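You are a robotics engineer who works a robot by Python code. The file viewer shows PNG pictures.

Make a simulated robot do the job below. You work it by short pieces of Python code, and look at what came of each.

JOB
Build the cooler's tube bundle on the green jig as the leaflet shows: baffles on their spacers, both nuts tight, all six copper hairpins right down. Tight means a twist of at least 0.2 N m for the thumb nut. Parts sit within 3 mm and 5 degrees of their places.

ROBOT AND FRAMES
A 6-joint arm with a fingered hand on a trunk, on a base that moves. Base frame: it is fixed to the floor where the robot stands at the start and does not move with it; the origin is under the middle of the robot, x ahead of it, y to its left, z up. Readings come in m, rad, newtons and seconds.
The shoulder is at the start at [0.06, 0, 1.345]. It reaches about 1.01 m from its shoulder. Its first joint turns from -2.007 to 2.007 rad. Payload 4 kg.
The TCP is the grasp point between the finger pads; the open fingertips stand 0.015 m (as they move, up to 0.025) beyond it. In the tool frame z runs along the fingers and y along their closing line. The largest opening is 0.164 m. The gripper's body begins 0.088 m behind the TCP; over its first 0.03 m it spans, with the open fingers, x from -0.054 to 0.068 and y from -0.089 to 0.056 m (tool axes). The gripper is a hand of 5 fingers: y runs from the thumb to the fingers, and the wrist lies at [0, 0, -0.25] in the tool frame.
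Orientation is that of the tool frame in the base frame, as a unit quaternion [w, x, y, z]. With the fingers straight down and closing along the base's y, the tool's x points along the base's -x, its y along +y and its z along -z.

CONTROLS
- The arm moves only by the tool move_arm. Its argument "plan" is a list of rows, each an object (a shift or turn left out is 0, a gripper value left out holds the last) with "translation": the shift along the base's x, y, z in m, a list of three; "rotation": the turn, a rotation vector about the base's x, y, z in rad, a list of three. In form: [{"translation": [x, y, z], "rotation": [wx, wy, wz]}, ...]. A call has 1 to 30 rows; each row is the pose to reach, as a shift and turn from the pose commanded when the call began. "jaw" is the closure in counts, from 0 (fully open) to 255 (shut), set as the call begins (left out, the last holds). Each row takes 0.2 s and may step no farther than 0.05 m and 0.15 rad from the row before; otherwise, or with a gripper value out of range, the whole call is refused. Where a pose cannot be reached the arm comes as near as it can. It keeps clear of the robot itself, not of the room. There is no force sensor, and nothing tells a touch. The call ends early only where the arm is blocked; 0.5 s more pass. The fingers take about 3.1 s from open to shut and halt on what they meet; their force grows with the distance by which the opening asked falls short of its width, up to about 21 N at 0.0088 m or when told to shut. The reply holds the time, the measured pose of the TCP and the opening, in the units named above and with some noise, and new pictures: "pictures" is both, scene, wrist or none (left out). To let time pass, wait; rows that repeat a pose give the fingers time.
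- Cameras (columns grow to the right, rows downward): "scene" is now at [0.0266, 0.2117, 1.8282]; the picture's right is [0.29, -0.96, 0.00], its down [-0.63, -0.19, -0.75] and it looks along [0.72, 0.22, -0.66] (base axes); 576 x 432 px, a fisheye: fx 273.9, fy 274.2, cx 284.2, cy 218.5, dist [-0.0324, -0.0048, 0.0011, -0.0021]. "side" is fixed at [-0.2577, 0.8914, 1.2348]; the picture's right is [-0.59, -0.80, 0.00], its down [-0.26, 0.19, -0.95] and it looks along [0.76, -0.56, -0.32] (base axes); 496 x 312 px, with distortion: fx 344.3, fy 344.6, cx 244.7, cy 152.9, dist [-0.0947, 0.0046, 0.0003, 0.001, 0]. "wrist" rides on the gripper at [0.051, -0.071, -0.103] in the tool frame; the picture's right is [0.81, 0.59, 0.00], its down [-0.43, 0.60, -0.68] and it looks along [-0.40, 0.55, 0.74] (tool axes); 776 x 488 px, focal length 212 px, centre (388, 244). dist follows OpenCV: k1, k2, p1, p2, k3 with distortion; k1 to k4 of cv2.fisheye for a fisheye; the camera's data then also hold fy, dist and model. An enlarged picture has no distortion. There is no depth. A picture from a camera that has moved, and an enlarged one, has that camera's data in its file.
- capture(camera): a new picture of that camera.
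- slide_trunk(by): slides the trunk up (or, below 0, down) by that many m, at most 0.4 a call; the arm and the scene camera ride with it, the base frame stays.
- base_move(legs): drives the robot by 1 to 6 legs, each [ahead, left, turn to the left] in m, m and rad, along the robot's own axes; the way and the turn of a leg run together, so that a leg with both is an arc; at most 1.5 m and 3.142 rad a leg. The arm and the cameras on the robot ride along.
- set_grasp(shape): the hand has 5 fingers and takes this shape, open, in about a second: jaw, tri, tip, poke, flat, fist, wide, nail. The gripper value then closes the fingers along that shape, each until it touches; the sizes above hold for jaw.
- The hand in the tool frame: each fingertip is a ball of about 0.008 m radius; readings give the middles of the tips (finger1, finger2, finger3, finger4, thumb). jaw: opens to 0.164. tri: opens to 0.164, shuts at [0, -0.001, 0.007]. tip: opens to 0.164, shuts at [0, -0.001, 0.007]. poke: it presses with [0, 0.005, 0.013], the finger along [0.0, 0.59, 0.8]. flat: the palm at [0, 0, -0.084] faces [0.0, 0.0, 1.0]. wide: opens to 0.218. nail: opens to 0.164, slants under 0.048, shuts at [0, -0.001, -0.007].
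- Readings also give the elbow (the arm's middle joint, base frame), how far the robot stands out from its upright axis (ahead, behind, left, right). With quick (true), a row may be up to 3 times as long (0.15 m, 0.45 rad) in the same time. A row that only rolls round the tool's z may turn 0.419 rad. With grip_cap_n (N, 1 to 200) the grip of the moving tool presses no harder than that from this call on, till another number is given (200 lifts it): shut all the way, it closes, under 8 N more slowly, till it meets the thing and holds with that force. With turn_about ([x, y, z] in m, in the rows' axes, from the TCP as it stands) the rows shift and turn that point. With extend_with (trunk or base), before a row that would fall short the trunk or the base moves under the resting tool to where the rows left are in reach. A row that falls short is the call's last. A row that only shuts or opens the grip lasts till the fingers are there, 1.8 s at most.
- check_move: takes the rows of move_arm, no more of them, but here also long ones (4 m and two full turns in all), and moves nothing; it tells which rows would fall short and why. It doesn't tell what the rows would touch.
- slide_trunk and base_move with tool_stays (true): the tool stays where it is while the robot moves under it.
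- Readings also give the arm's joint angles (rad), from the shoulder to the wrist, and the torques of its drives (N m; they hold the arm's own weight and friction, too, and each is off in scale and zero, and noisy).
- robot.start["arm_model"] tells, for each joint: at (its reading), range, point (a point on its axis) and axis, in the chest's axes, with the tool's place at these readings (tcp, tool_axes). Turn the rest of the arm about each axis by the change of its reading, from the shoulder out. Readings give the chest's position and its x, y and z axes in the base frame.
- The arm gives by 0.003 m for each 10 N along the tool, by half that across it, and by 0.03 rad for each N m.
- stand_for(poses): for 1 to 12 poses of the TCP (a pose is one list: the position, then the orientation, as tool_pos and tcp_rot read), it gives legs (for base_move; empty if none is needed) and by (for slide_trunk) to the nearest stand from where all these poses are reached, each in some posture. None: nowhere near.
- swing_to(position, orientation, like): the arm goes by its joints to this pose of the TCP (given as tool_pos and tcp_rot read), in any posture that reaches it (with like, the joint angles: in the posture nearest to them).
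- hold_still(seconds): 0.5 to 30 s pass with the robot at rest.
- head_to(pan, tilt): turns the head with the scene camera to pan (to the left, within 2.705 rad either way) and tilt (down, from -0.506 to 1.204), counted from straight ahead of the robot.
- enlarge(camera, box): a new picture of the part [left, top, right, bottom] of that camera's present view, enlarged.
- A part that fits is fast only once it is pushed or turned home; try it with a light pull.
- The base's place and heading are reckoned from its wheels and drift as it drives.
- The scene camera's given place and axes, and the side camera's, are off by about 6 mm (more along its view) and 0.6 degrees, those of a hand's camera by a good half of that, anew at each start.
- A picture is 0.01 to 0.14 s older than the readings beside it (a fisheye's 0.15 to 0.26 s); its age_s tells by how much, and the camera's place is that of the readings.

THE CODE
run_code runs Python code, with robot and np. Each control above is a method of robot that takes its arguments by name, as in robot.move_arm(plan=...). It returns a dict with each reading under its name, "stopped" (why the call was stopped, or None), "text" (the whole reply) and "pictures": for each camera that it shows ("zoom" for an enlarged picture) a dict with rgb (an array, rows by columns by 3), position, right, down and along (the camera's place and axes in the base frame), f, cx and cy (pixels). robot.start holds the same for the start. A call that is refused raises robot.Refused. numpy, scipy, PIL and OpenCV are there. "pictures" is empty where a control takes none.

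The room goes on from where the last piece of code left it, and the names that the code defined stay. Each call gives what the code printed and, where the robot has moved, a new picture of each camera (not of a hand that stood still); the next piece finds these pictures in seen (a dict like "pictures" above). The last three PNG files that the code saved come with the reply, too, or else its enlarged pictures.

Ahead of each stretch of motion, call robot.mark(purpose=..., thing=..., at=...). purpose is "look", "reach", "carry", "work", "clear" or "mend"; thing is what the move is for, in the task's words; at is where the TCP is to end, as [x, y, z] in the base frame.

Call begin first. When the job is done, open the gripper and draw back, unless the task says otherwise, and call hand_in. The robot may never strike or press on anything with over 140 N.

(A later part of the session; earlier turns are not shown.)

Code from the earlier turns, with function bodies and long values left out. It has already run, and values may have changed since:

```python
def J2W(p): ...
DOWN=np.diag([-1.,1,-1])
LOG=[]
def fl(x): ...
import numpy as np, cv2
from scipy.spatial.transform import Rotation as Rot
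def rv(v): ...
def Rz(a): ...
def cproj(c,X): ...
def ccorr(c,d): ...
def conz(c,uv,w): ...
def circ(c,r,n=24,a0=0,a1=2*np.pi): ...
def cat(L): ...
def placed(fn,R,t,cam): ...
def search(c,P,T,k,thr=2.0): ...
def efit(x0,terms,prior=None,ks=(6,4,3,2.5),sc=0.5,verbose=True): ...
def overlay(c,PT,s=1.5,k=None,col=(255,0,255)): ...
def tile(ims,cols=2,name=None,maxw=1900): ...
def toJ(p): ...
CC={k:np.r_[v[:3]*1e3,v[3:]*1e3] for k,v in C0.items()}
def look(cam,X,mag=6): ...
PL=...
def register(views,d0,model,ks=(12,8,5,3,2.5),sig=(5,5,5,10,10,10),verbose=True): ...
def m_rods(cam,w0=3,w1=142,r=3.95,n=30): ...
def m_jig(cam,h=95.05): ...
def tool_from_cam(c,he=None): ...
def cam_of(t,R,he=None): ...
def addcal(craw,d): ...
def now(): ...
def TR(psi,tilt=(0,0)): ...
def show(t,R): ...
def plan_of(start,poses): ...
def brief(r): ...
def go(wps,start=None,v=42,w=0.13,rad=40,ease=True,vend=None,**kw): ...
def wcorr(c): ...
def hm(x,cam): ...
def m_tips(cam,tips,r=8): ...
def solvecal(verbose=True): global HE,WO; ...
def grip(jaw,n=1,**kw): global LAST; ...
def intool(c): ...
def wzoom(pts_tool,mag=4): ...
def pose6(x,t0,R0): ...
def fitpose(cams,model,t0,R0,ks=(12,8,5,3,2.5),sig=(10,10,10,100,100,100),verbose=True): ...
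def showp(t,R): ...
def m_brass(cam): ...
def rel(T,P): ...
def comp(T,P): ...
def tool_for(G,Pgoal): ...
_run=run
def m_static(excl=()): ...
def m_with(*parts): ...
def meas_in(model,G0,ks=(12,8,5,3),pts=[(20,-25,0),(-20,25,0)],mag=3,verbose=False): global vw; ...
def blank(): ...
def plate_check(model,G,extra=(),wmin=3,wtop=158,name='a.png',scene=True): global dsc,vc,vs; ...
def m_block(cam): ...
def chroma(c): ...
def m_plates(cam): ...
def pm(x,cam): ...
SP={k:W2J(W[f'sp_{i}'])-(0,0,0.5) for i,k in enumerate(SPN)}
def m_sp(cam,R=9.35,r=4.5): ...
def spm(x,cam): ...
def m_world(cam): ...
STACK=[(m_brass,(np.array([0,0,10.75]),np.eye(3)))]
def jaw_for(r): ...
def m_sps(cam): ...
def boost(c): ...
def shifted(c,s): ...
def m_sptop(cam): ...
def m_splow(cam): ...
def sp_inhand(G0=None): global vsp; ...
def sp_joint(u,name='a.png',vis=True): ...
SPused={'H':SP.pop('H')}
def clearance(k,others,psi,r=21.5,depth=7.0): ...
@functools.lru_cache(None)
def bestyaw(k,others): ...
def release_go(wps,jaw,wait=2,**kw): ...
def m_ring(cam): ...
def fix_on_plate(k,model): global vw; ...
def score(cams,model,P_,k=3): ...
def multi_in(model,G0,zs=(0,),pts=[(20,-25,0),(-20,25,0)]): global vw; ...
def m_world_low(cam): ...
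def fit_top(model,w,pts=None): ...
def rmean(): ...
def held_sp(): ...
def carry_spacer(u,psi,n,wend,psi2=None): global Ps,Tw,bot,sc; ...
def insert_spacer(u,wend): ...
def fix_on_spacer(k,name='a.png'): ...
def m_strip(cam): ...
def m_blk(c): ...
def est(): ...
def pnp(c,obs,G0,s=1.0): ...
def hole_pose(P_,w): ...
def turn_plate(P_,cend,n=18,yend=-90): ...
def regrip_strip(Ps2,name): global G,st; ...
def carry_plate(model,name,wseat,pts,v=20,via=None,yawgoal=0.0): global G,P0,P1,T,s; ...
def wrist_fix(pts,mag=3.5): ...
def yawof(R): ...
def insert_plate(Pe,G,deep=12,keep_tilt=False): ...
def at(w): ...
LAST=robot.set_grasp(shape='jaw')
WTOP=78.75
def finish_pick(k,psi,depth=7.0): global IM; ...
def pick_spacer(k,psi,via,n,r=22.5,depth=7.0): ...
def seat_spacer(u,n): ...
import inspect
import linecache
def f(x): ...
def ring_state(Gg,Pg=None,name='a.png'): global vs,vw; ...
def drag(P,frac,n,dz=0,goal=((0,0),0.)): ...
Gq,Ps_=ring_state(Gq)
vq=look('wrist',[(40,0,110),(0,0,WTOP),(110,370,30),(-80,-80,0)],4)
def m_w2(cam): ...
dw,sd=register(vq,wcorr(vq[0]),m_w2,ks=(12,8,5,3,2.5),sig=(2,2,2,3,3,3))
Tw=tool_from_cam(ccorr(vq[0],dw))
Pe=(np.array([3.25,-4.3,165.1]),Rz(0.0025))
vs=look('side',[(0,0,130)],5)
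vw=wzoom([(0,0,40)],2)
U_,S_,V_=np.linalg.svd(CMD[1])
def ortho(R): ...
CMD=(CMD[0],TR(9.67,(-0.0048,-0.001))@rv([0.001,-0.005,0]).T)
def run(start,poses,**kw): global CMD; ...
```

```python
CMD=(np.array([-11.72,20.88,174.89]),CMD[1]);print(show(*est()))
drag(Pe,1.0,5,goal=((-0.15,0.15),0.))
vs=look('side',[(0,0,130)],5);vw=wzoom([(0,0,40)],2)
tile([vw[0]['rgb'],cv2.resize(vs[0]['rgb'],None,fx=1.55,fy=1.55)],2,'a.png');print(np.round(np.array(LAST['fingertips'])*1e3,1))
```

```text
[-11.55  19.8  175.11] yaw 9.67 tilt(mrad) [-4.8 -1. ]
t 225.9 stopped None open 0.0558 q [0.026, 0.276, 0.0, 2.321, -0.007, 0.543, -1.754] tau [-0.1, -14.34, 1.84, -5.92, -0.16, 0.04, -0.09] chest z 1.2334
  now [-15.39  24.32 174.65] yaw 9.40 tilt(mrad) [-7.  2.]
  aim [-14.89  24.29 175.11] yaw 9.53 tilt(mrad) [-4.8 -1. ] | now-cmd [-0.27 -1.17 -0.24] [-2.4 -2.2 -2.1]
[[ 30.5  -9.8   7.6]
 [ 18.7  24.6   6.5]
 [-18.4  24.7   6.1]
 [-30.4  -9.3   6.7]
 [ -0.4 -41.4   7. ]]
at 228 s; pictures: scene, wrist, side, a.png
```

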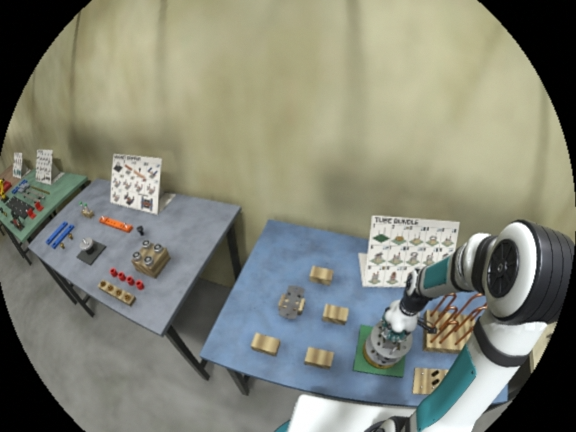

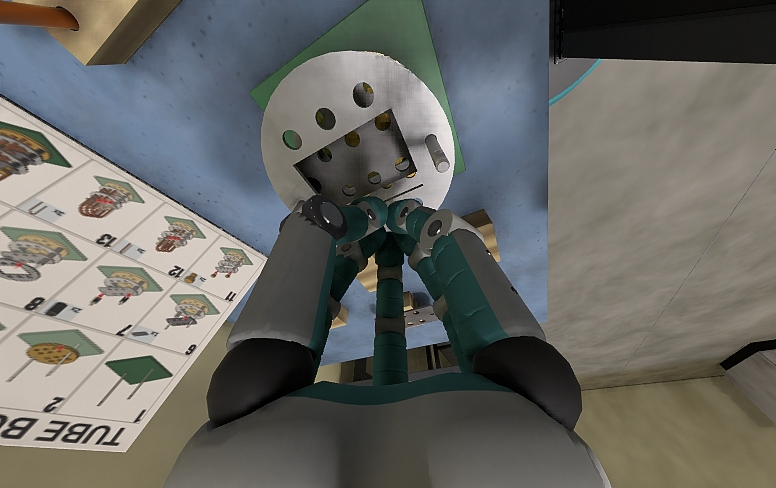

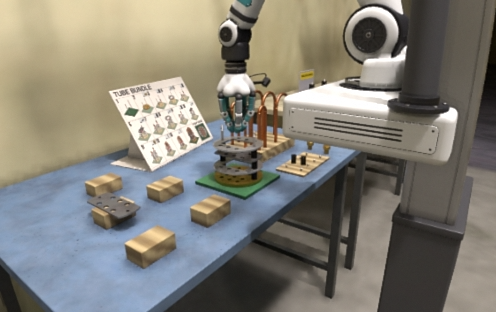

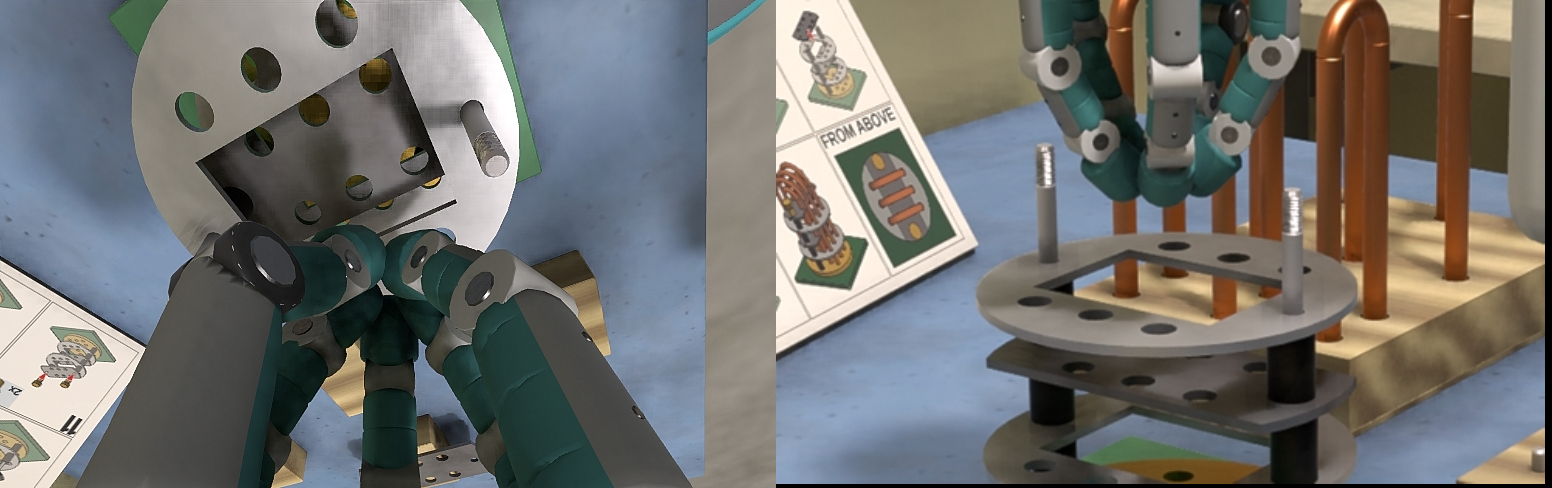

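```python
Pr=(np.array([0,0,112.75]),np.eye(3))
Pq=fitpose([ccorr(vs[0],CC['side'])],m_ring,*Pr,ks=(5,3),sig=(.3,.3,3,10,10,10));print(showp(*Pq));assert abs(Pq[0][2]-112.75)<0.8
WTOP=112.75;STACK.append((m_ring,fit_top(m_ring,WTOP,[(-20,-25,WTOP),(20,-25,WTOP),(-60,0,WTOP+25),(110,370,30)])))
ps=np.arange(-60,12,1.);c=np.array([clearance('F','B',p,21.3,6) for p in ps]);print(ps[c.argmax()],c.max())
LAST=robot.hold_still(seconds=0.5) if False else LAST
h=SP['F'];robot.mark(purpose='reach',thing='spacer 7',at=fl(J2W(h)))
go([((-15,10,200),TR(5)),((-85,-140,195),TR(-8)),((h[0],h[1],105),TR(-12)),((h[0],h[1],50),TR(-12))],start=est(),v=42,rad=35,jaw=jaw_for(21.3))
assert LAST['stopped'] is None and abs(rmean()-21.3)<1.5
finish_pick('F',-12,6)
carry_spacer(60,-12,7,142,psi2=-11)
```

```text
fit: [(230, 234, 0.15)]
  sd [0.1808 0.2347 0.0951 0.6774 0.7369 1.739 ]
[ -0.01  -0.04 112.67] yaw(mrad) 1.0 tilt(mrad) [-0.3 -0.2]
 fit: [(202, 208, 0.07), (163, 178, 0.07), (140, 146, 0.06), (87, 97, 0.19)]
 top plate [-0.245   0.1127  2.1684  0.1433] [0.0171 0.033  0.3621 0.2209]
-12.0 2.941051816073749
t 230.9 stopped None open 0.0261 q [0.745, 0.642, 0.0, 2.246, 0.003, 0.255, -2.11] tau [-0.34, -18.88, 1.47, -3.12, -0.19, -0.11, -0.07] chest z 1.2335
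  now [-110.15 -223.04   50.16] yaw -11.83 tilt(mrad) [2.1 0.6]
  aim [-110.34 -223.67   50.  ] yaw -12.00 tilt(mrad) [0. 0.] | now-cmd [ 0.35 -0.45  0.37] [ 0.1 -4.1  2.9]
 spacer fix F 45 [-0.2151 -1.1817 -0.1633]
 true [-109.64 -225.54   50.21] yaw -12.00 tilt(mrad) [-0. -0.] reading [-110.1456 -223.0399   50.157 ]
t 231.9 stopped None open 0.0261 q [0.74, 0.707, 0.0, 2.231, 0.005, 0.206, -2.107] tau [-0.81, -19.21, 1.57, -2.63, -0.19, -0.07, -0.01] chest z 1.2335
  now [-111.19 -222.29   27.  ] yaw -12.01 tilt(mrad) [2.3 0. ]
  aim [-110.34 -223.67   27.5 ] yaw -12.00 tilt(mrad) [0. 0.] | now-cmd [ 0.01 -1.56 -0.08] [ 0.2 -4.7 -0.2]
t 233.0 stopped None open 0.0141 q [0.74, 0.705, 0.0, 2.231, 0.005, 0.206, -2.107] tau [-0.4, -18.33, 1.43, -3.08, -0.23, -0.04, -0.08] chest z 1.2335
  tips [[12.8, -4.3, 6.8], [9.3, 12.3, 5.8], [-9.3, 12.7, 6.2], [-13.5, -5.7, 6.4], [0.0, -14.3, 6.3]] r [13.5 15.4 15.7 14.7 14.3]
t 237.1 stopped None open 0.0001 q [0.079, 0.379, 0.0, 2.084, 0.0, 0.674, -1.457] tau [-0.58, -17.1, 1.8, -6.82, -0.27, 0.03, -0.02] chest z 1.2327
  now [ 59.02  -0.34 195.19] yaw -10.95 tilt(mrad) [-0.9 -1.1]
  aim [ 60.   0. 195.] yaw -11.00 tilt(mrad) [0. 0.] | now-cmd [ 0.08 -2.11  0.77] [-2.8 -5.8  0.9]
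Traceback (most recent call last):
  File "code87", line 10, in <module>
    carry_spacer(60,-12,7,142,psi2=-11)
    ~~~~~~~~~~~~^^^^^^^^^^^^^^^^^^^^^^^
  File "code48", line 21, in carry_spacer
    assert LAST['stopped'] is None and held_sp()
           ^^^^^^^^^^^^^^^^^^^^^^^^^^^^^^^^^^^^^
AssertionError
at 238 s; pictures: scene, wrist, side, 826_zoom.png, 827_zoom.png, 832_zoom.png
```

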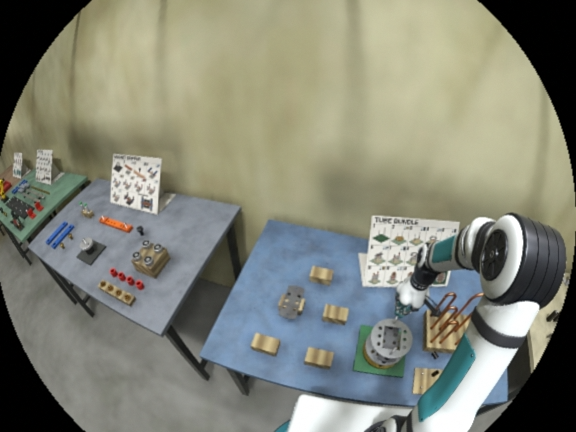

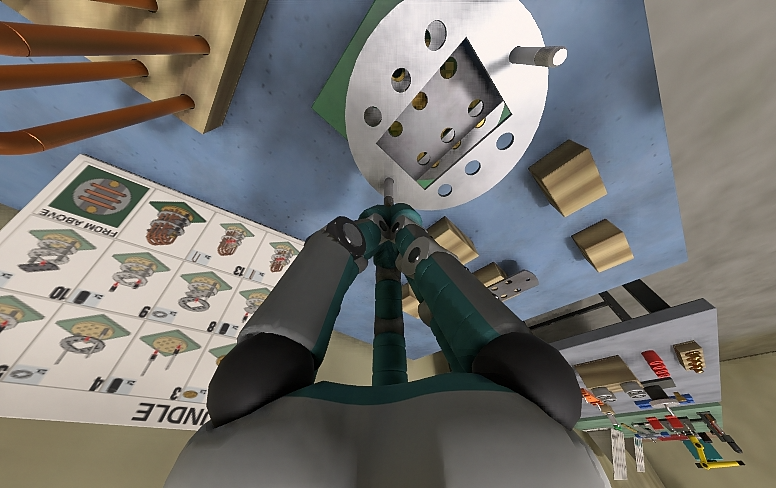

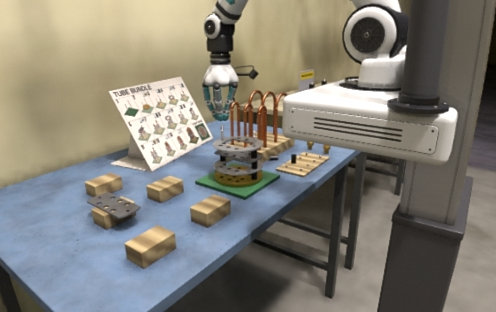

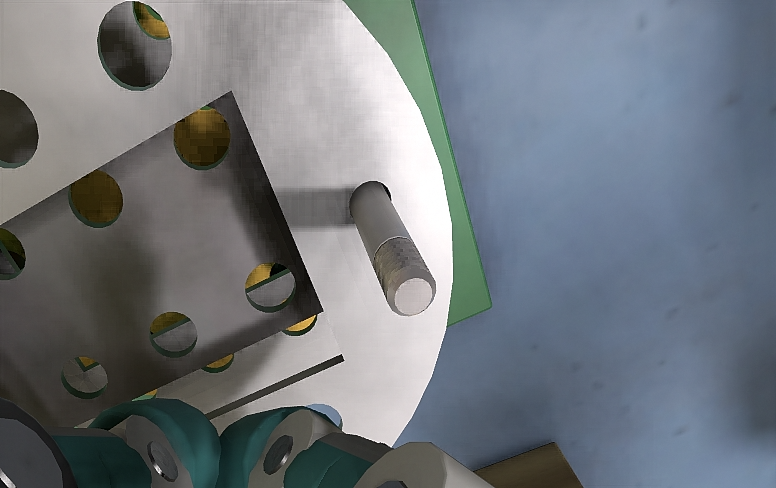

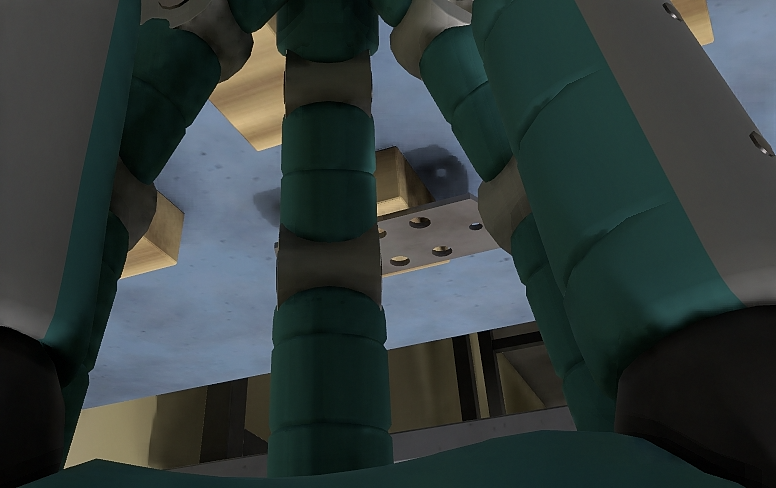

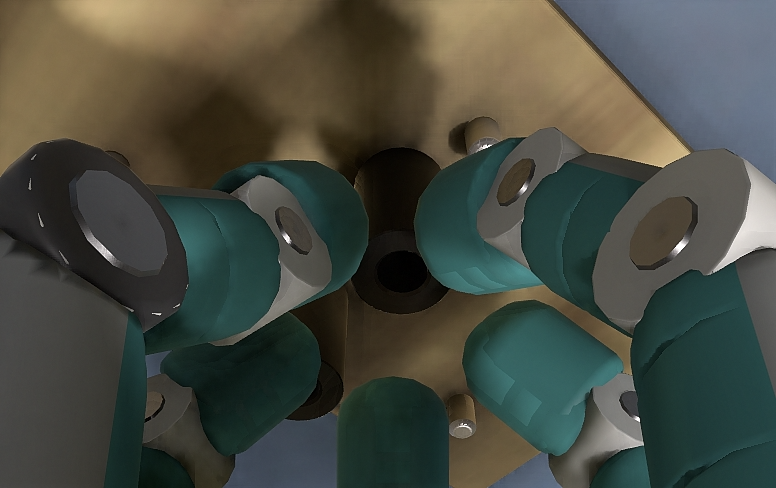

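```python
vc=look('scene',[(-10,-190,0)],8)+look('scene',[(-50,-250,0)],4);vs=look('side',[(-10,-190,0)],6)
tile([vc[0]['rgb'],vc[1]['rgb'],cv2.resize(vs[0]['rgb'],None,fx=2,fy=2)],2,'a.png');print(vc[0]['rgb'].shape)
```

```text
(576, 576, 3)
at 238 s; pictures: a.png
```

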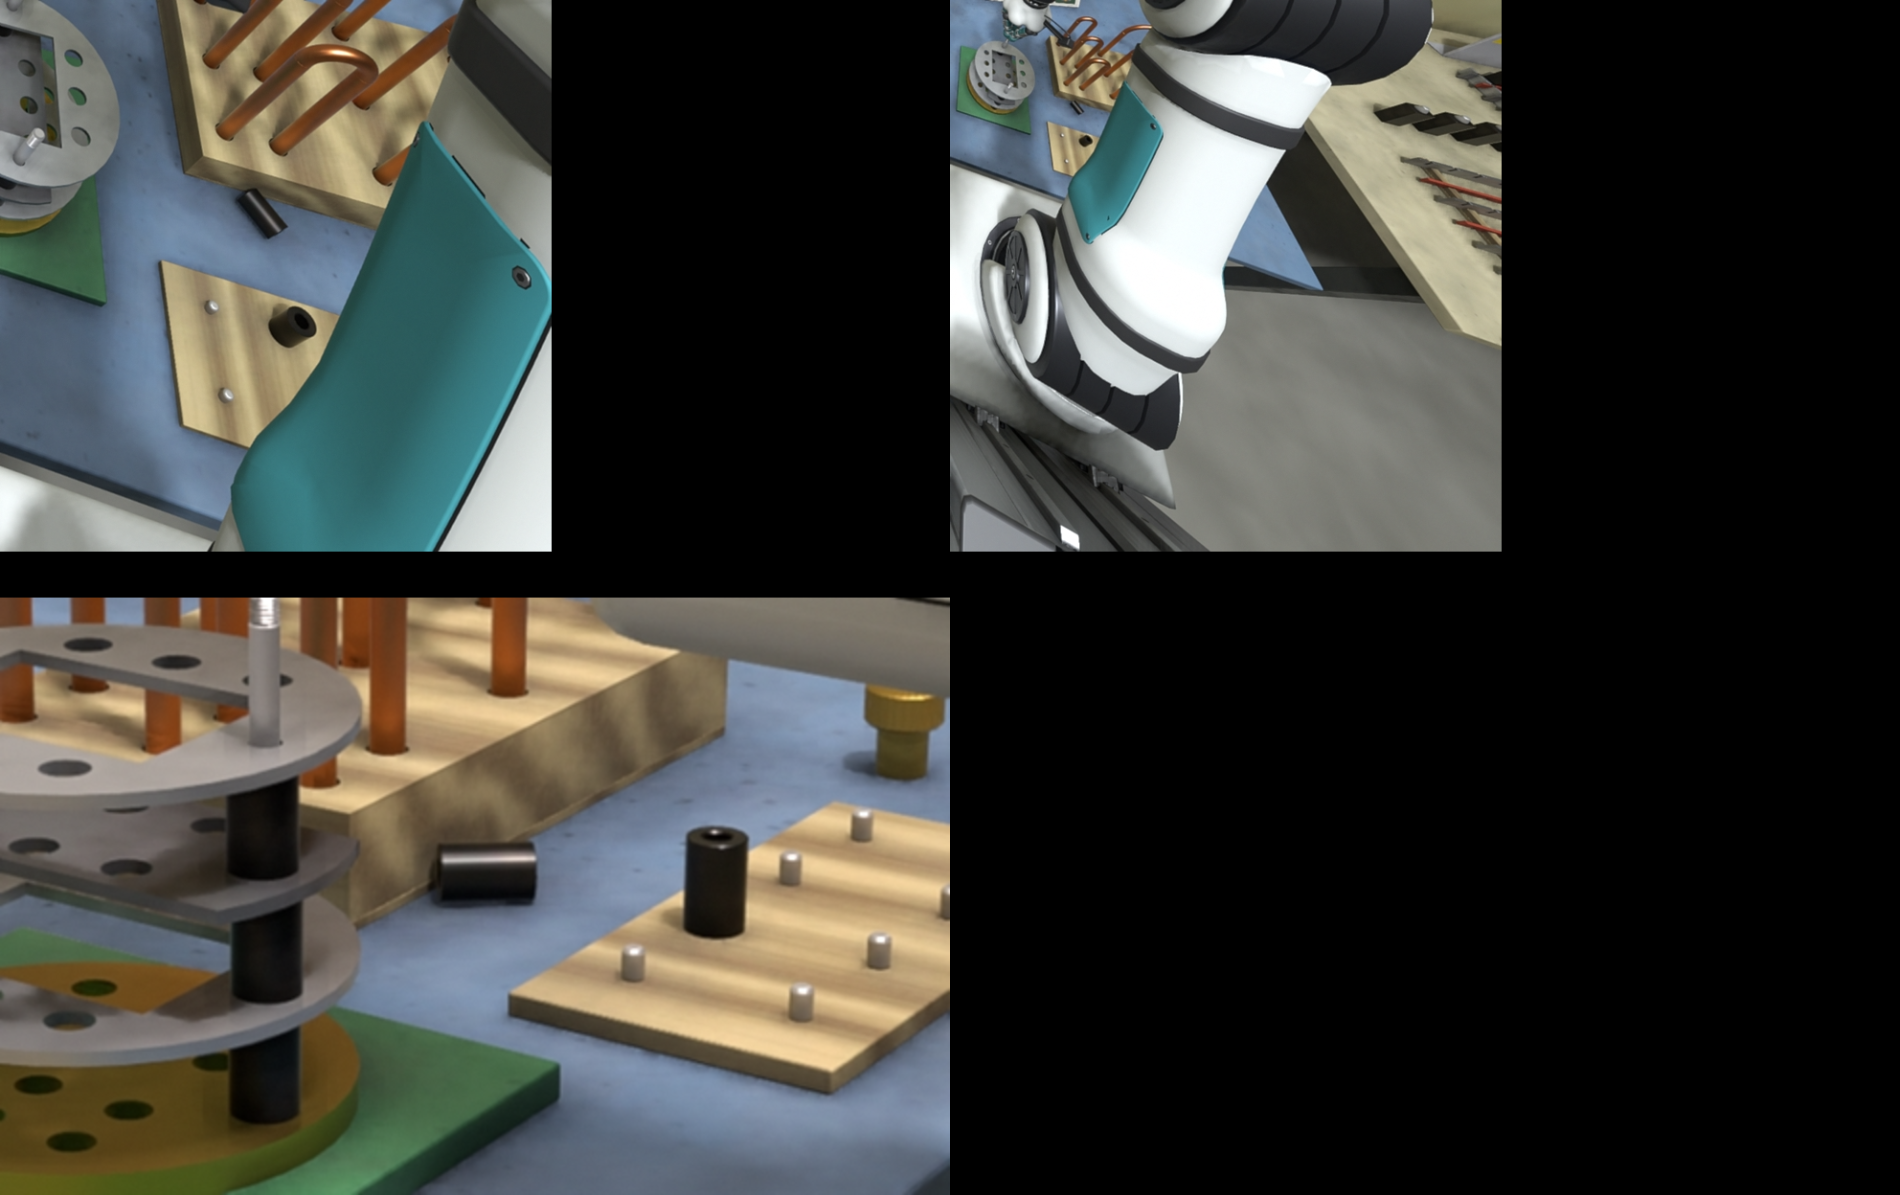

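```python
src=inspect.getsource(sp_joint).replace("np.array([0,0,-0.5])","np.array([0,0,SPZ])").replace("[(u,0,120),(0,-20,WTOP),(-u,0,120),(110,280,30)]","[(u,0,135),(0,-20,WTOP),(-u,0,135),(110,370,30)]");exec(src);SPZ=-2.5
h=SP['B'];robot.mark(purpose='reach',thing='spacer 7',at=fl(J2W(h)))
go([((-45,-110,205),TR(-11)),((h[0],h[1],150),TR(-11)),((h[0],h[1],52),TR(-11))],start=est(),v=42,rad=35,jaw=jaw_for(23.5))
assert LAST['stopped'] is None and abs(rmean()-23.5)<1.5
st,sc,IM=fix_on_spacer('B');print(' true',show(*st),'reading',now()[0],'est',est()[0])
vl=look('wrist',[(5,-210,0)],4)+look('wrist',[(5,-210,0)],1.8)
tile([IM,vl[0]['rgb'],vl[1]['rgb']],2,'a.png');
```

```text
t 241.0 stopped None open 0.0308 q [0.681, 0.661, 0.0, 2.178, 0.007, 0.3, -2.065] tau [-1.01, -19.25, 1.67, -3.71, -0.22, -0.08, -0.03] chest z 1.2332
  now [ -76.1  -220.09   52.28] yaw -10.98 tilt(mrad) [-0.1 -1.7]
  aim [ -75.2  -220.06   52.  ] yaw -11.00 tilt(mrad) [0. 0.] | now-cmd [-0.65 -1.01  0.53] [-2.  -6.4  0.4]
 spacer fix B 58 [-0.0247 -0.5203 -0.1104]
 true [ -74.41 -221.29   52.22] yaw -11.00 tilt(mrad) [-0.  0.] reading [ -76.099  -220.0893   52.2785] est [ -74.3876 -220.7703   52.3313]
at 241 s; pictures: scene, wrist, side, a.png
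```

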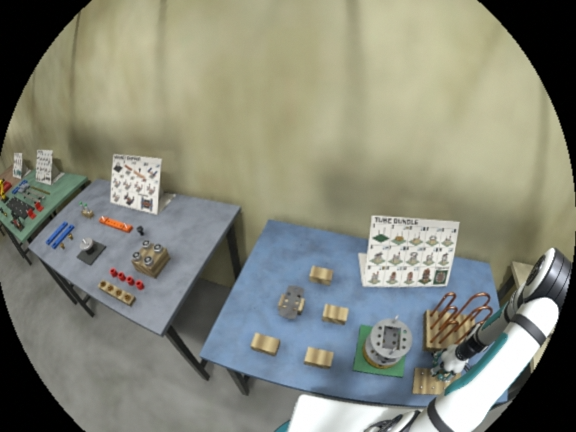

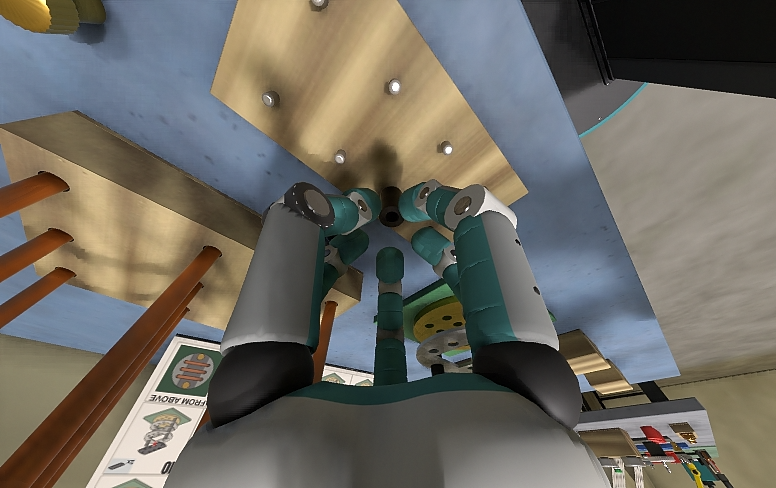

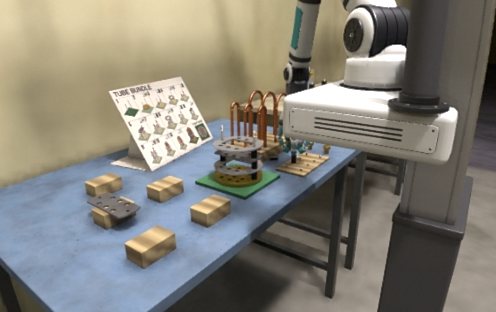

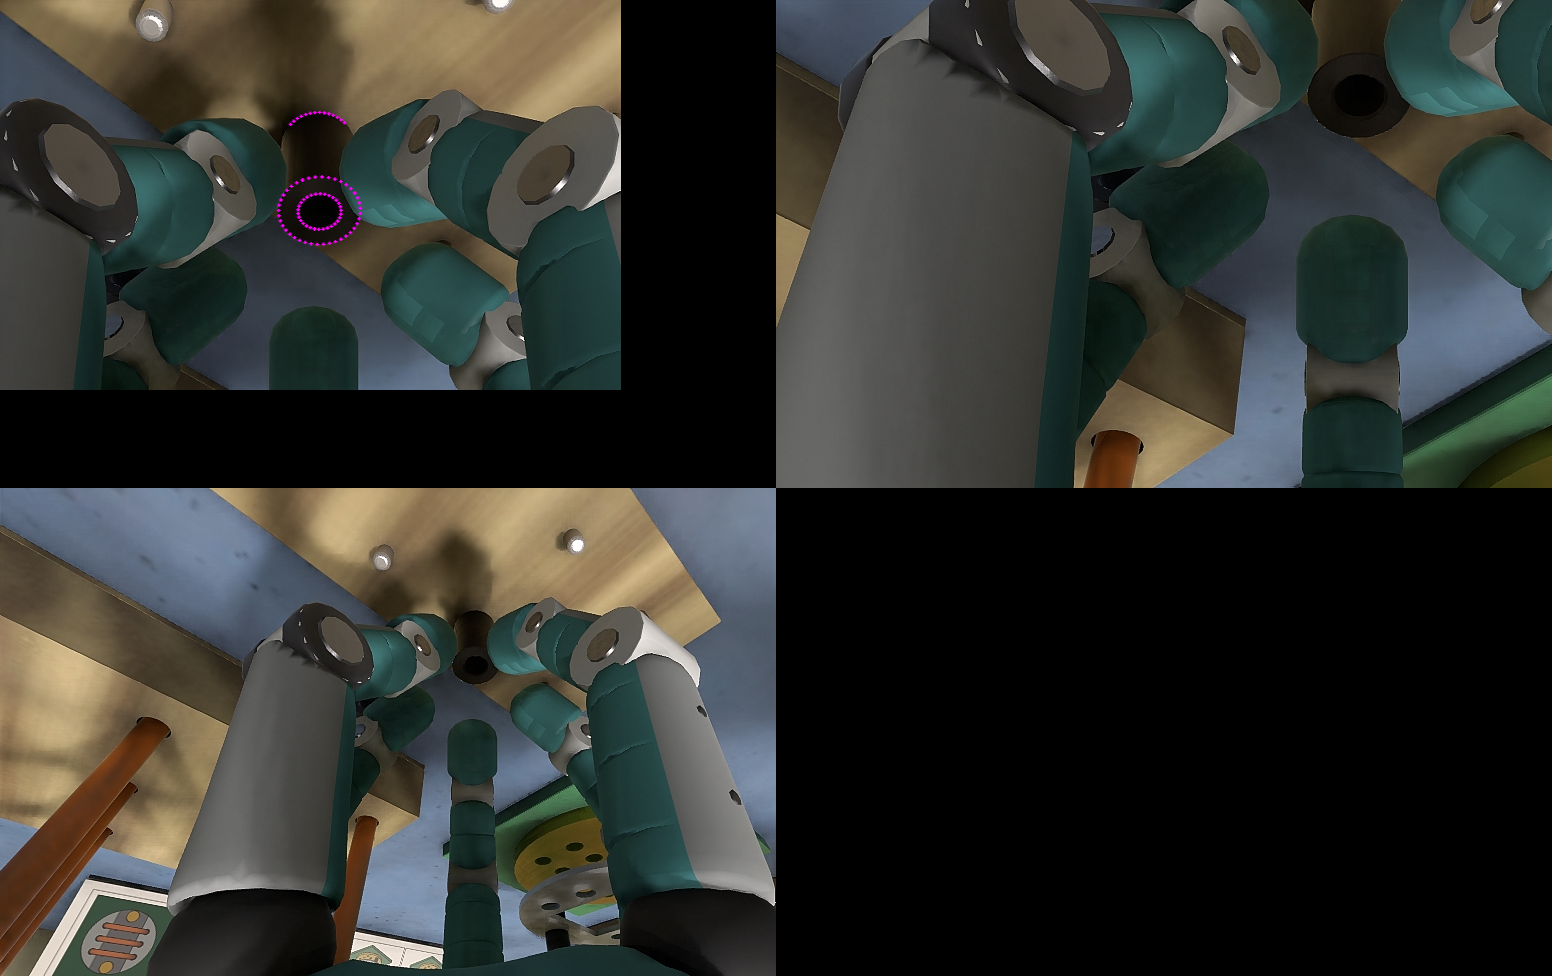

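```python
wB=dict(toJ(robot.capture(camera='wrist')['pictures']['wrist']));wB.update(cam_of(*st))
for uv,z in (((212,93),-3.5),((528,193),-3.5),((330,182),-3.5),((395,86),6.5),((340,158),6.5),((447,148),6.5),((270,98),6.5),((360,301),27.6),((362,273),-11),((76,110),-11)): print(uv,np.round(conz(wB,np.array(uv,float),z),1))
go([((h[0],h[1],41),TR(-11)),((h[0],h[1],24.5),TR(-11))],start=st,v=12,rad=4)
grip(255,grip_cap_n=10);SPused['B']=SP.pop('B');assert held_sp()
def sp_in():
    v=wzoom([(0,0,0)],6)[0];c=boost(intool(v));best=None
    mod=lambda x,cam:placed(lambda c:cat([circ((0,0,0),9.2,50),circ((0,0,0),4.9,24)]),DOWN,x,cam)
    for z in(-4,-2,0,2):
        x0=np.array([0,0,z*1.]);x,sd=efit(x0,[((lambda x:c),mod)],prior=lambda x:(x-x0)/np.array([.5,.5,3]),ks=(12,8,5,3),verbose=False)
        P_,T_=mod(x,c['t']);q,n,ok,w=search(c,P_,T_,3);s=(ok&(np.abs(((cproj(c,P_)-q)*n).sum(1))<1)).sum()
        if best is None or s>best[0]: best=(s,x)
    print('  spacer top in hand',best);return best[1],overlay(dict(c,rgb=c['rgb'].astype(np.uint8)),mod(best[1],c['t']),1,k=3)
x1,i1=sp_in()
robot.mark(purpose='carry',thing='spacer 7 onto the near rod',at=fl(J2W((-60,0,140))))
T=est();go([(T[0]+(0,0,22),T[1])],start=T,v=10,vend=[.8,.5])
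x2,i2=sp_in();print(np.round(np.array(LAST['fingertips'])*1e3,1).tolist())
tile([i1,i2],2,'a.png');
```

```text
(212, 93) [ -51.6 -348.6   -3.5]
(528, 193) [-154.3 -140.    -3.5]
(330, 182) [ -51.2 -264.3   -3.5]
(395, 86) [-130.8 -270.4    6.5]
(340, 158) [ -76.5 -270.1    6.5]
(447, 148) [-130.7 -221.9    6.5]
(270, 98) [ -77.4 -319.3    6.5]
(360, 301) [  25.4 -170.5   27.6]
(362, 273) [  26.4 -171.4  -11. ]
(76, 110) [  24.9 -415.4  -11. ]
t 242.0 stopped None open 0.0308 q [0.679, 0.742, 0.0, 2.152, 0.007, 0.248, -2.065] tau [-0.02, -20.09, 1.51, -3.3, -0.22, 0.04, -0.06] chest z 1.2333
  now [ -77.05 -218.14   22.45] yaw -10.84 tilt(mrad) [3.4 0.4]
  aim [ -75.2  -220.06   24.5 ] yaw -11.00 tilt(mrad) [0. 0.] | now-cmd [-0.81 -0.29 -1.58] [ 1.5 -4.3  2.7]
t 243.5 stopped None open 0.0139 q [0.679, 0.742, 0.0, 2.154, 0.007, 0.246, -2.065] tau [-0.42, -19.18, 1.62, -2.81, -0.18, 0.26, -0.06] chest z 1.2332
  tips [[14.5, -5.5, 5.8], [9.3, 11.5, 5.8], [-8.4, 12.1, 7.4], [-12.7, -4.2, 7.1], [0.2, -14.2, 5.7]] r [15.5 14.8 14.7 13.4 14.2]
  spacer top in hand (np.int64(49), array([ 1.712 , -1.6618, -5.4262]))
t 244.7 stopped None open 0.0136 q [0.675, 0.677, 0.0, 2.178, 0.005, 0.286, -2.059] tau [-0.58, -19.28, 1.74, -3.36, -0.14, 0.08, -0.09] chest z 1.2332
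  now [ -76.96 -217.48   45.9 ] yaw -10.90 tilt(mrad) [1.5 0.9]
  aim [ -75.18 -219.54   46.61] yaw -11.00 tilt(mrad) [-0.  0.] | now-cmd [-0.71  0.37 -0.13] [-0.5 -3.8  1.7]
  spacer top in hand (np.int64(49), array([ 1.0791, -0.5693, -4.4983]))
[[14.5, -5.5, 5.8], [9.3, 11.5, 5.8], [-8.4, 12.1, 7.4], [-12.7, -4.2, 7.1], [0.2, -14.2, 5.7]]
at 245 s; pictures: scene, wrist, side, a.png
```

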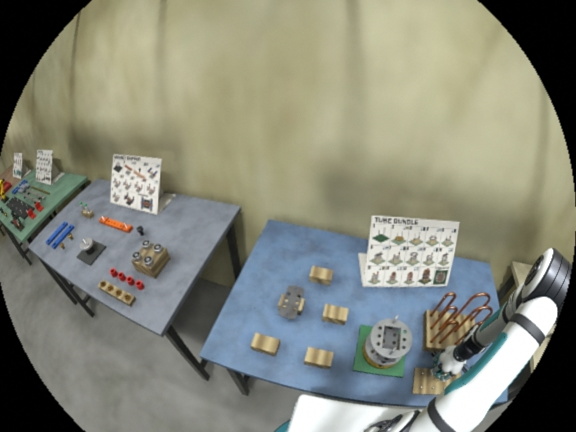

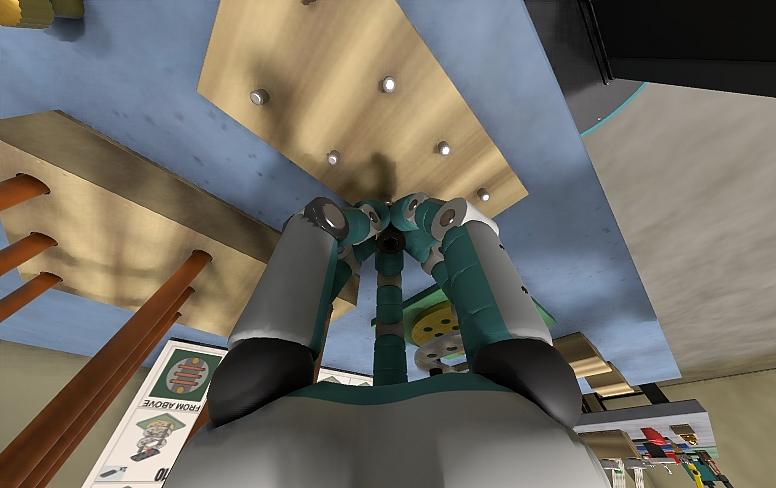

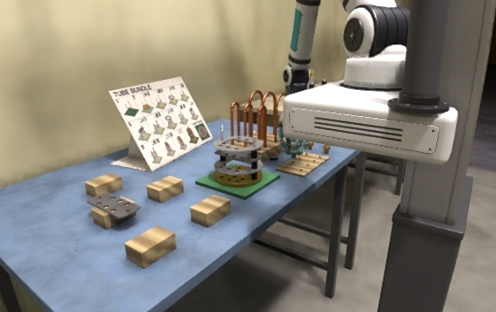

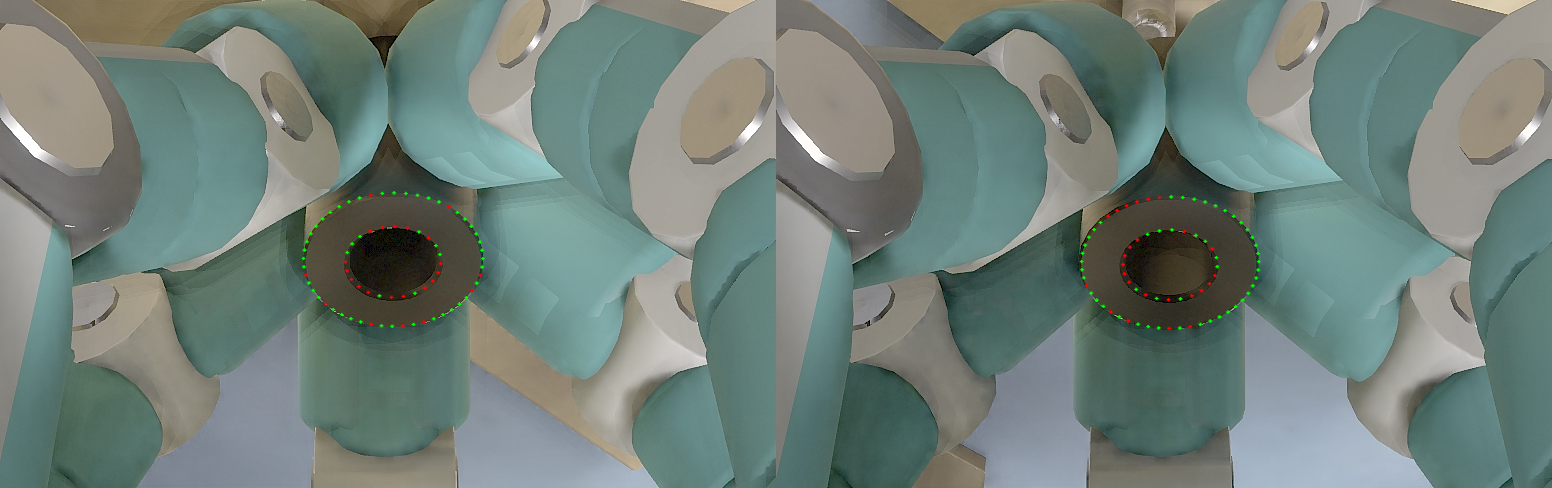

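```python
T=est()
go([((-75,-215,120),TR(-10)),((-72,-170,195),TR(-6)),((-60,0,222),TR(0)),((-60,0,192.5),TR(0))],start=T,v=38,rad=35,vend=[.6,.3,.15])
assert LAST['stopped'] is None and held_sp()
x3,i3=sp_in();SPZ=-3.0
Tw,Ps,bot,sc=sp_joint(-60);print(' true-cmd',Tw[0]-CMD[0])
```

```text
t 248.4 stopped None open 0.0002 q [0.103, 0.147, 0.0, 2.447, 0.005, 0.55, -1.679] tau [0.1, -12.45, 1.68, -6.04, -0.26, 0.15, -0.1] chest z 1.2331
  now [-59.36   1.33 190.55] yaw 0.03 tilt(mrad) [1.3 4.3]
  aim [-60.    0.  192.5] yaw 0.00 tilt(mrad) [0. 0.] | now-cmd [ 1.69 -0.36 -1.38] [ 0.3 -0.7  0.4]
Traceback (most recent call last):
  File "code91", line 3, in <module>
    assert LAST['stopped'] is None and held_sp()
           ^^^^^^^^^^^^^^^^^^^^^^^^^^^^^^^^^^^^^
AssertionError
at 248 s; pictures: scene, wrist, side
```

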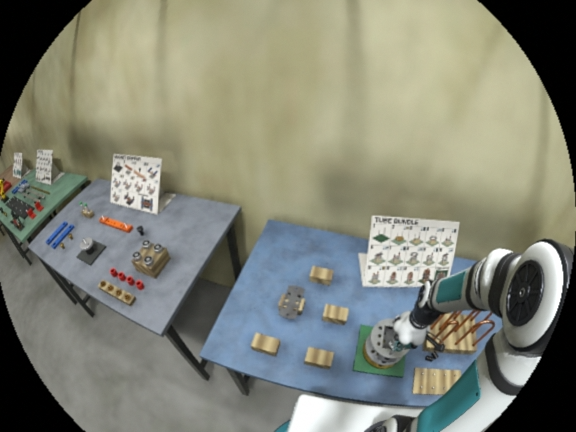

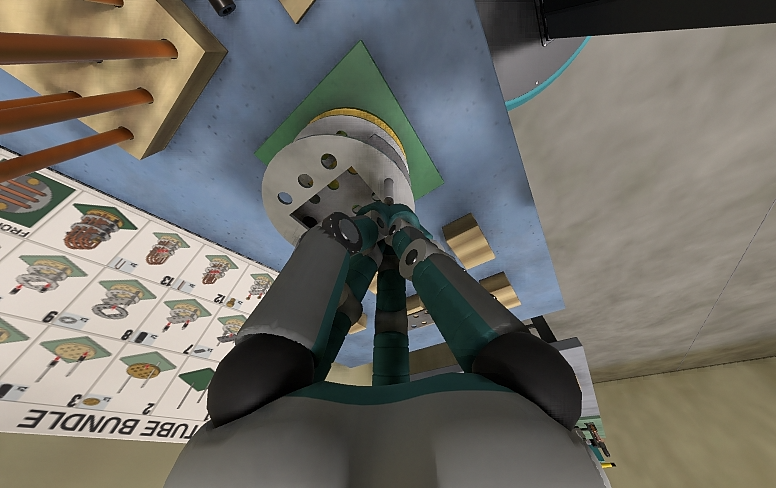

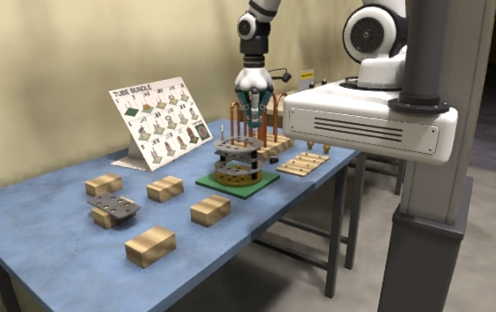

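```python
vc=look('scene',[(-10,-190,0)],9);vs=look('side',[(-10,-190,0)],6);vl=look('wrist',[(-10,-195,0)],4)
tile([vc[0]['rgb'],vl[0]['rgb'],cv2.resize(vs[0]['rgb'],None,fx=1.8,fy=1.8)],2,'a.png')
print(LAST['text'])
print(len(LOG))
for r in LOG[-40:]:
    f=np.array(r['fingertips'])*1e3;print(r['time_s'],r['gripper_width'],np.round(np.hypot(f[:,0],f[:,1]),1),np.round(f[:,2],1),r.get('jaw'),r['chest position'][2])
```

```text
time_s: 248.4
tool_pos: [0.4978, 0.3047, 1.0026]
tcp_rot: [-0.001, -0.153, 0.988, 0.001]
gripper_width: 0.0002
shape: jaw
fingertips: [[0.0075, -0.0034, 0.0109], [0.0069, 0.0085, 0.0091], [-0.0034, 0.0074, 0.0099], [-0.0076, -0.0024, 0.0108], [0.0005, -0.0107, 0.009]]
joint angles: [0.103, 0.147, 0.0, 2.447, 0.005, 0.55, -1.679]
joint torques: [0.1, -12.45, 1.68, -6.04, -0.26, 0.15, -0.1]
elbow: [0.2575, 0.2535, 1.5782]
joints allow a turn about the tool's z of: [4.712, -1.222]
trunk travel left (down, up): [-0.763, 0.227]
robot x, y, heading: [0.1133, 0.2157, 0.309]
stands out: [0.452, 0.334, 0.321, 0.317]
chest position: [0.1144, 0.2175, 1.2331]
chest axes: [[0.9528, 0.3036, -0.0008], [-0.3036, 0.9528, -0.0007], [0.0005, 0.001, 1.0]]
head pan, tilt: [0.295, 0.719]
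102
160.6 0.0862 [118.8  50.1  50.1 113.3  50.7] [-11.4   6.3   6.4  -6.7   6.2] None 1.2342
164.7 0.0863 [118.8  51.6  50.1 118.4  50.7] [-11.4   6.9   6.4 -10.6   6.2] None 1.2342
166.4 0.0861 [118.8  51.6  50.8 118.4  50.7] [-11.4   6.9   7.  -10.6   6.2] None 1.2341
167.5 0.0861 [118.8  51.6  50.8 118.4  50.7] [-11.4   6.9   7.  -10.6   6.2] None 1.2341
169.7 0.0681 [ 96.8  38.8  39.4 105.   42.5] [ 3.8  6.4  6.1 -0.3  6.1] None 1.2341
171.0 0.0671 [ 93.7  38.7  39.3 105.   42.8] [ 4.6  6.2  5.9 -0.3  6.6] None 1.2341
175.8 0.0678 [ 93.7  39.5  39.4 105.   44.4] [ 4.6  6.9  6.  -0.3  5.7] None 1.2345
177.3 0.0688 [ 93.7  39.5  39.4 105.   44.4] [ 4.6  6.9  6.  -0.3  5.7] None 1.2345
179.2 0.0326 [ 97.1  15.2  13.6 104.   14.1] [ 3.9  1.2  0.5 -0.5  1.7] None 1.2342
183.3 0.0287 [17.8 18.7 19.2 19.  22.5] [6.5 5.2 5.4 5.6 6. ] None 1.2342
184.9 0.0254 [21.2 21.3 20.8 21.6 21.2] [6.9 7.1 7.1 6.4 7. ] None 1.2341
186.0 0.0131 [14.7 13.1 14.  14.  14.6] [7.1 5.6 7.1 7.1 7.4] None 1.2341
189.9 0.0126 [14.7 13.3 13.7 15.  14.6] [7.1 5.5 6.7 7.6 7.4] None 1.2336
192.1 0.0136 [14.7 13.7 13.7 15.  15. ] [7.1 6.1 6.7 7.6 6. ] None 1.2337
193.4 0.0286 [21.4 21.  20.8 21.2 22.1] [6.3 6.6 7.1 5.6 6.1] None 1.2337
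196.9 0.0276 [21.4 21.  22.1 21.2 21. ] [6.3 6.6 7.4 5.6 6.8] None 1.2338
198.0 0.0276 [21.4 21.  22.1 21.2 21. ] [6.3 6.6 7.4 5.6 6.8] None 1.2339
199.1 0.0148 [15.5 14.3 14.7 14.5 15.2] [7.3 5.8 6.1 6.5 6.3] None 1.2338
202.5 0.0147 [15.  14.3 14.7 13.6 14.2] [6.7 5.8 6.1 5.7 6.2] None 1.2339
204.6 0.0147 [15.  14.7 13.6 13.6 14.2] [6.7 5.4 5.9 5.7 6.2] None 1.234
206.1 0.0267 [20.9 20.9 20.6 21.4 21.4] [6.2 7.5 6.3 6.1 6.2] None 1.2339
210.2 0.164 [91.3 90.  90.  90.3 90.2] [7.4 6.6 7.2 5.9 6.4] None 1.2339
211.5 0.164 [91.3 90.  90.  90.3 90.2] [7.4 6.6 7.2 5.9 6.4] None 1.2339
213.1 0.1464 [79.5 80.3 81.  79.  78.9] [7.5 6.8 6.6 6.6 8. ] None 1.2339
214.4 0.1461 [79.5 80.3 81.  79.  78. ] [7.5 6.8 6.6 6.6 7.7] None 1.2338
219.9 0.0761 [38.4 50.3 37.7 35.6 51.7] [6.5 7.6 5.7 5.5 8. ] None 1.2341
221.0 0.0771 [38.4 47.3 35.7 37.  54.8] [6.5 8.4 5.7 5.8 8.5] None 1.2337
222.3 0.0804 [38.4 44.5 37.1 37.  56.7] [6.5 8.5 6.6 5.8 8.1] None 1.2335
223.2 0.082 [38.4 43.6 37.1 37.  57.3] [6.5 7.9 6.6 5.8 7.7] None 1.2335
224.4 0.082 [38.4 43.6 37.5 37.  57.3] [6.5 7.9 7.1 5.8 7.7] None 1.2335
225.9 0.0558 [32.  30.9 30.8 31.8 41.4] [7.6 6.5 6.1 6.7 7. ] None 1.2334
230.9 0.0261 [20.9 21.1 20.9 21.3 21. ] [7.  5.3 6.4 5.7 6.9] None 1.2335
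231.9 0.0261 [20.9 21.1 20.9 21.3 21. ] [7.  5.3 6.4 5.7 6.9] None 1.2335
233.0 0.0141 [13.5 15.4 15.7 14.7 14.3] [6.8 5.8 6.2 6.4 6.3] None 1.2335
237.1 0.0001 [ 8.5  7.8 10.1 10.3  7.7] [11.4 10.4  8.2  8.3  9.1] None 1.2327
241.0 0.0308 [23.4 23.9 23.3 22.6 22.6] [7.4 5.9 6.4 6.4 7.5] None 1.2332
242.0 0.0308 [23.4 23.9 23.3 22.6 22.6] [7.4 5.9 6.4 6.4 7.5] None 1.2333
243.5 0.0139 [15.5 14.8 14.7 13.4 14.2] [5.8 5.8 7.4 7.1 5.7] None 1.2332
244.7 0.0136 [15.5 14.8 14.7 13.4 14.2] [5.8 5.8 7.4 7.1 5.7] None 1.2332
248.4 0.0002 [ 8.2 10.9  8.1  8.  10.7] [10.9  9.1  9.9 10.8  9. ] None 1.2331
at 248 s; pictures: a.png
```

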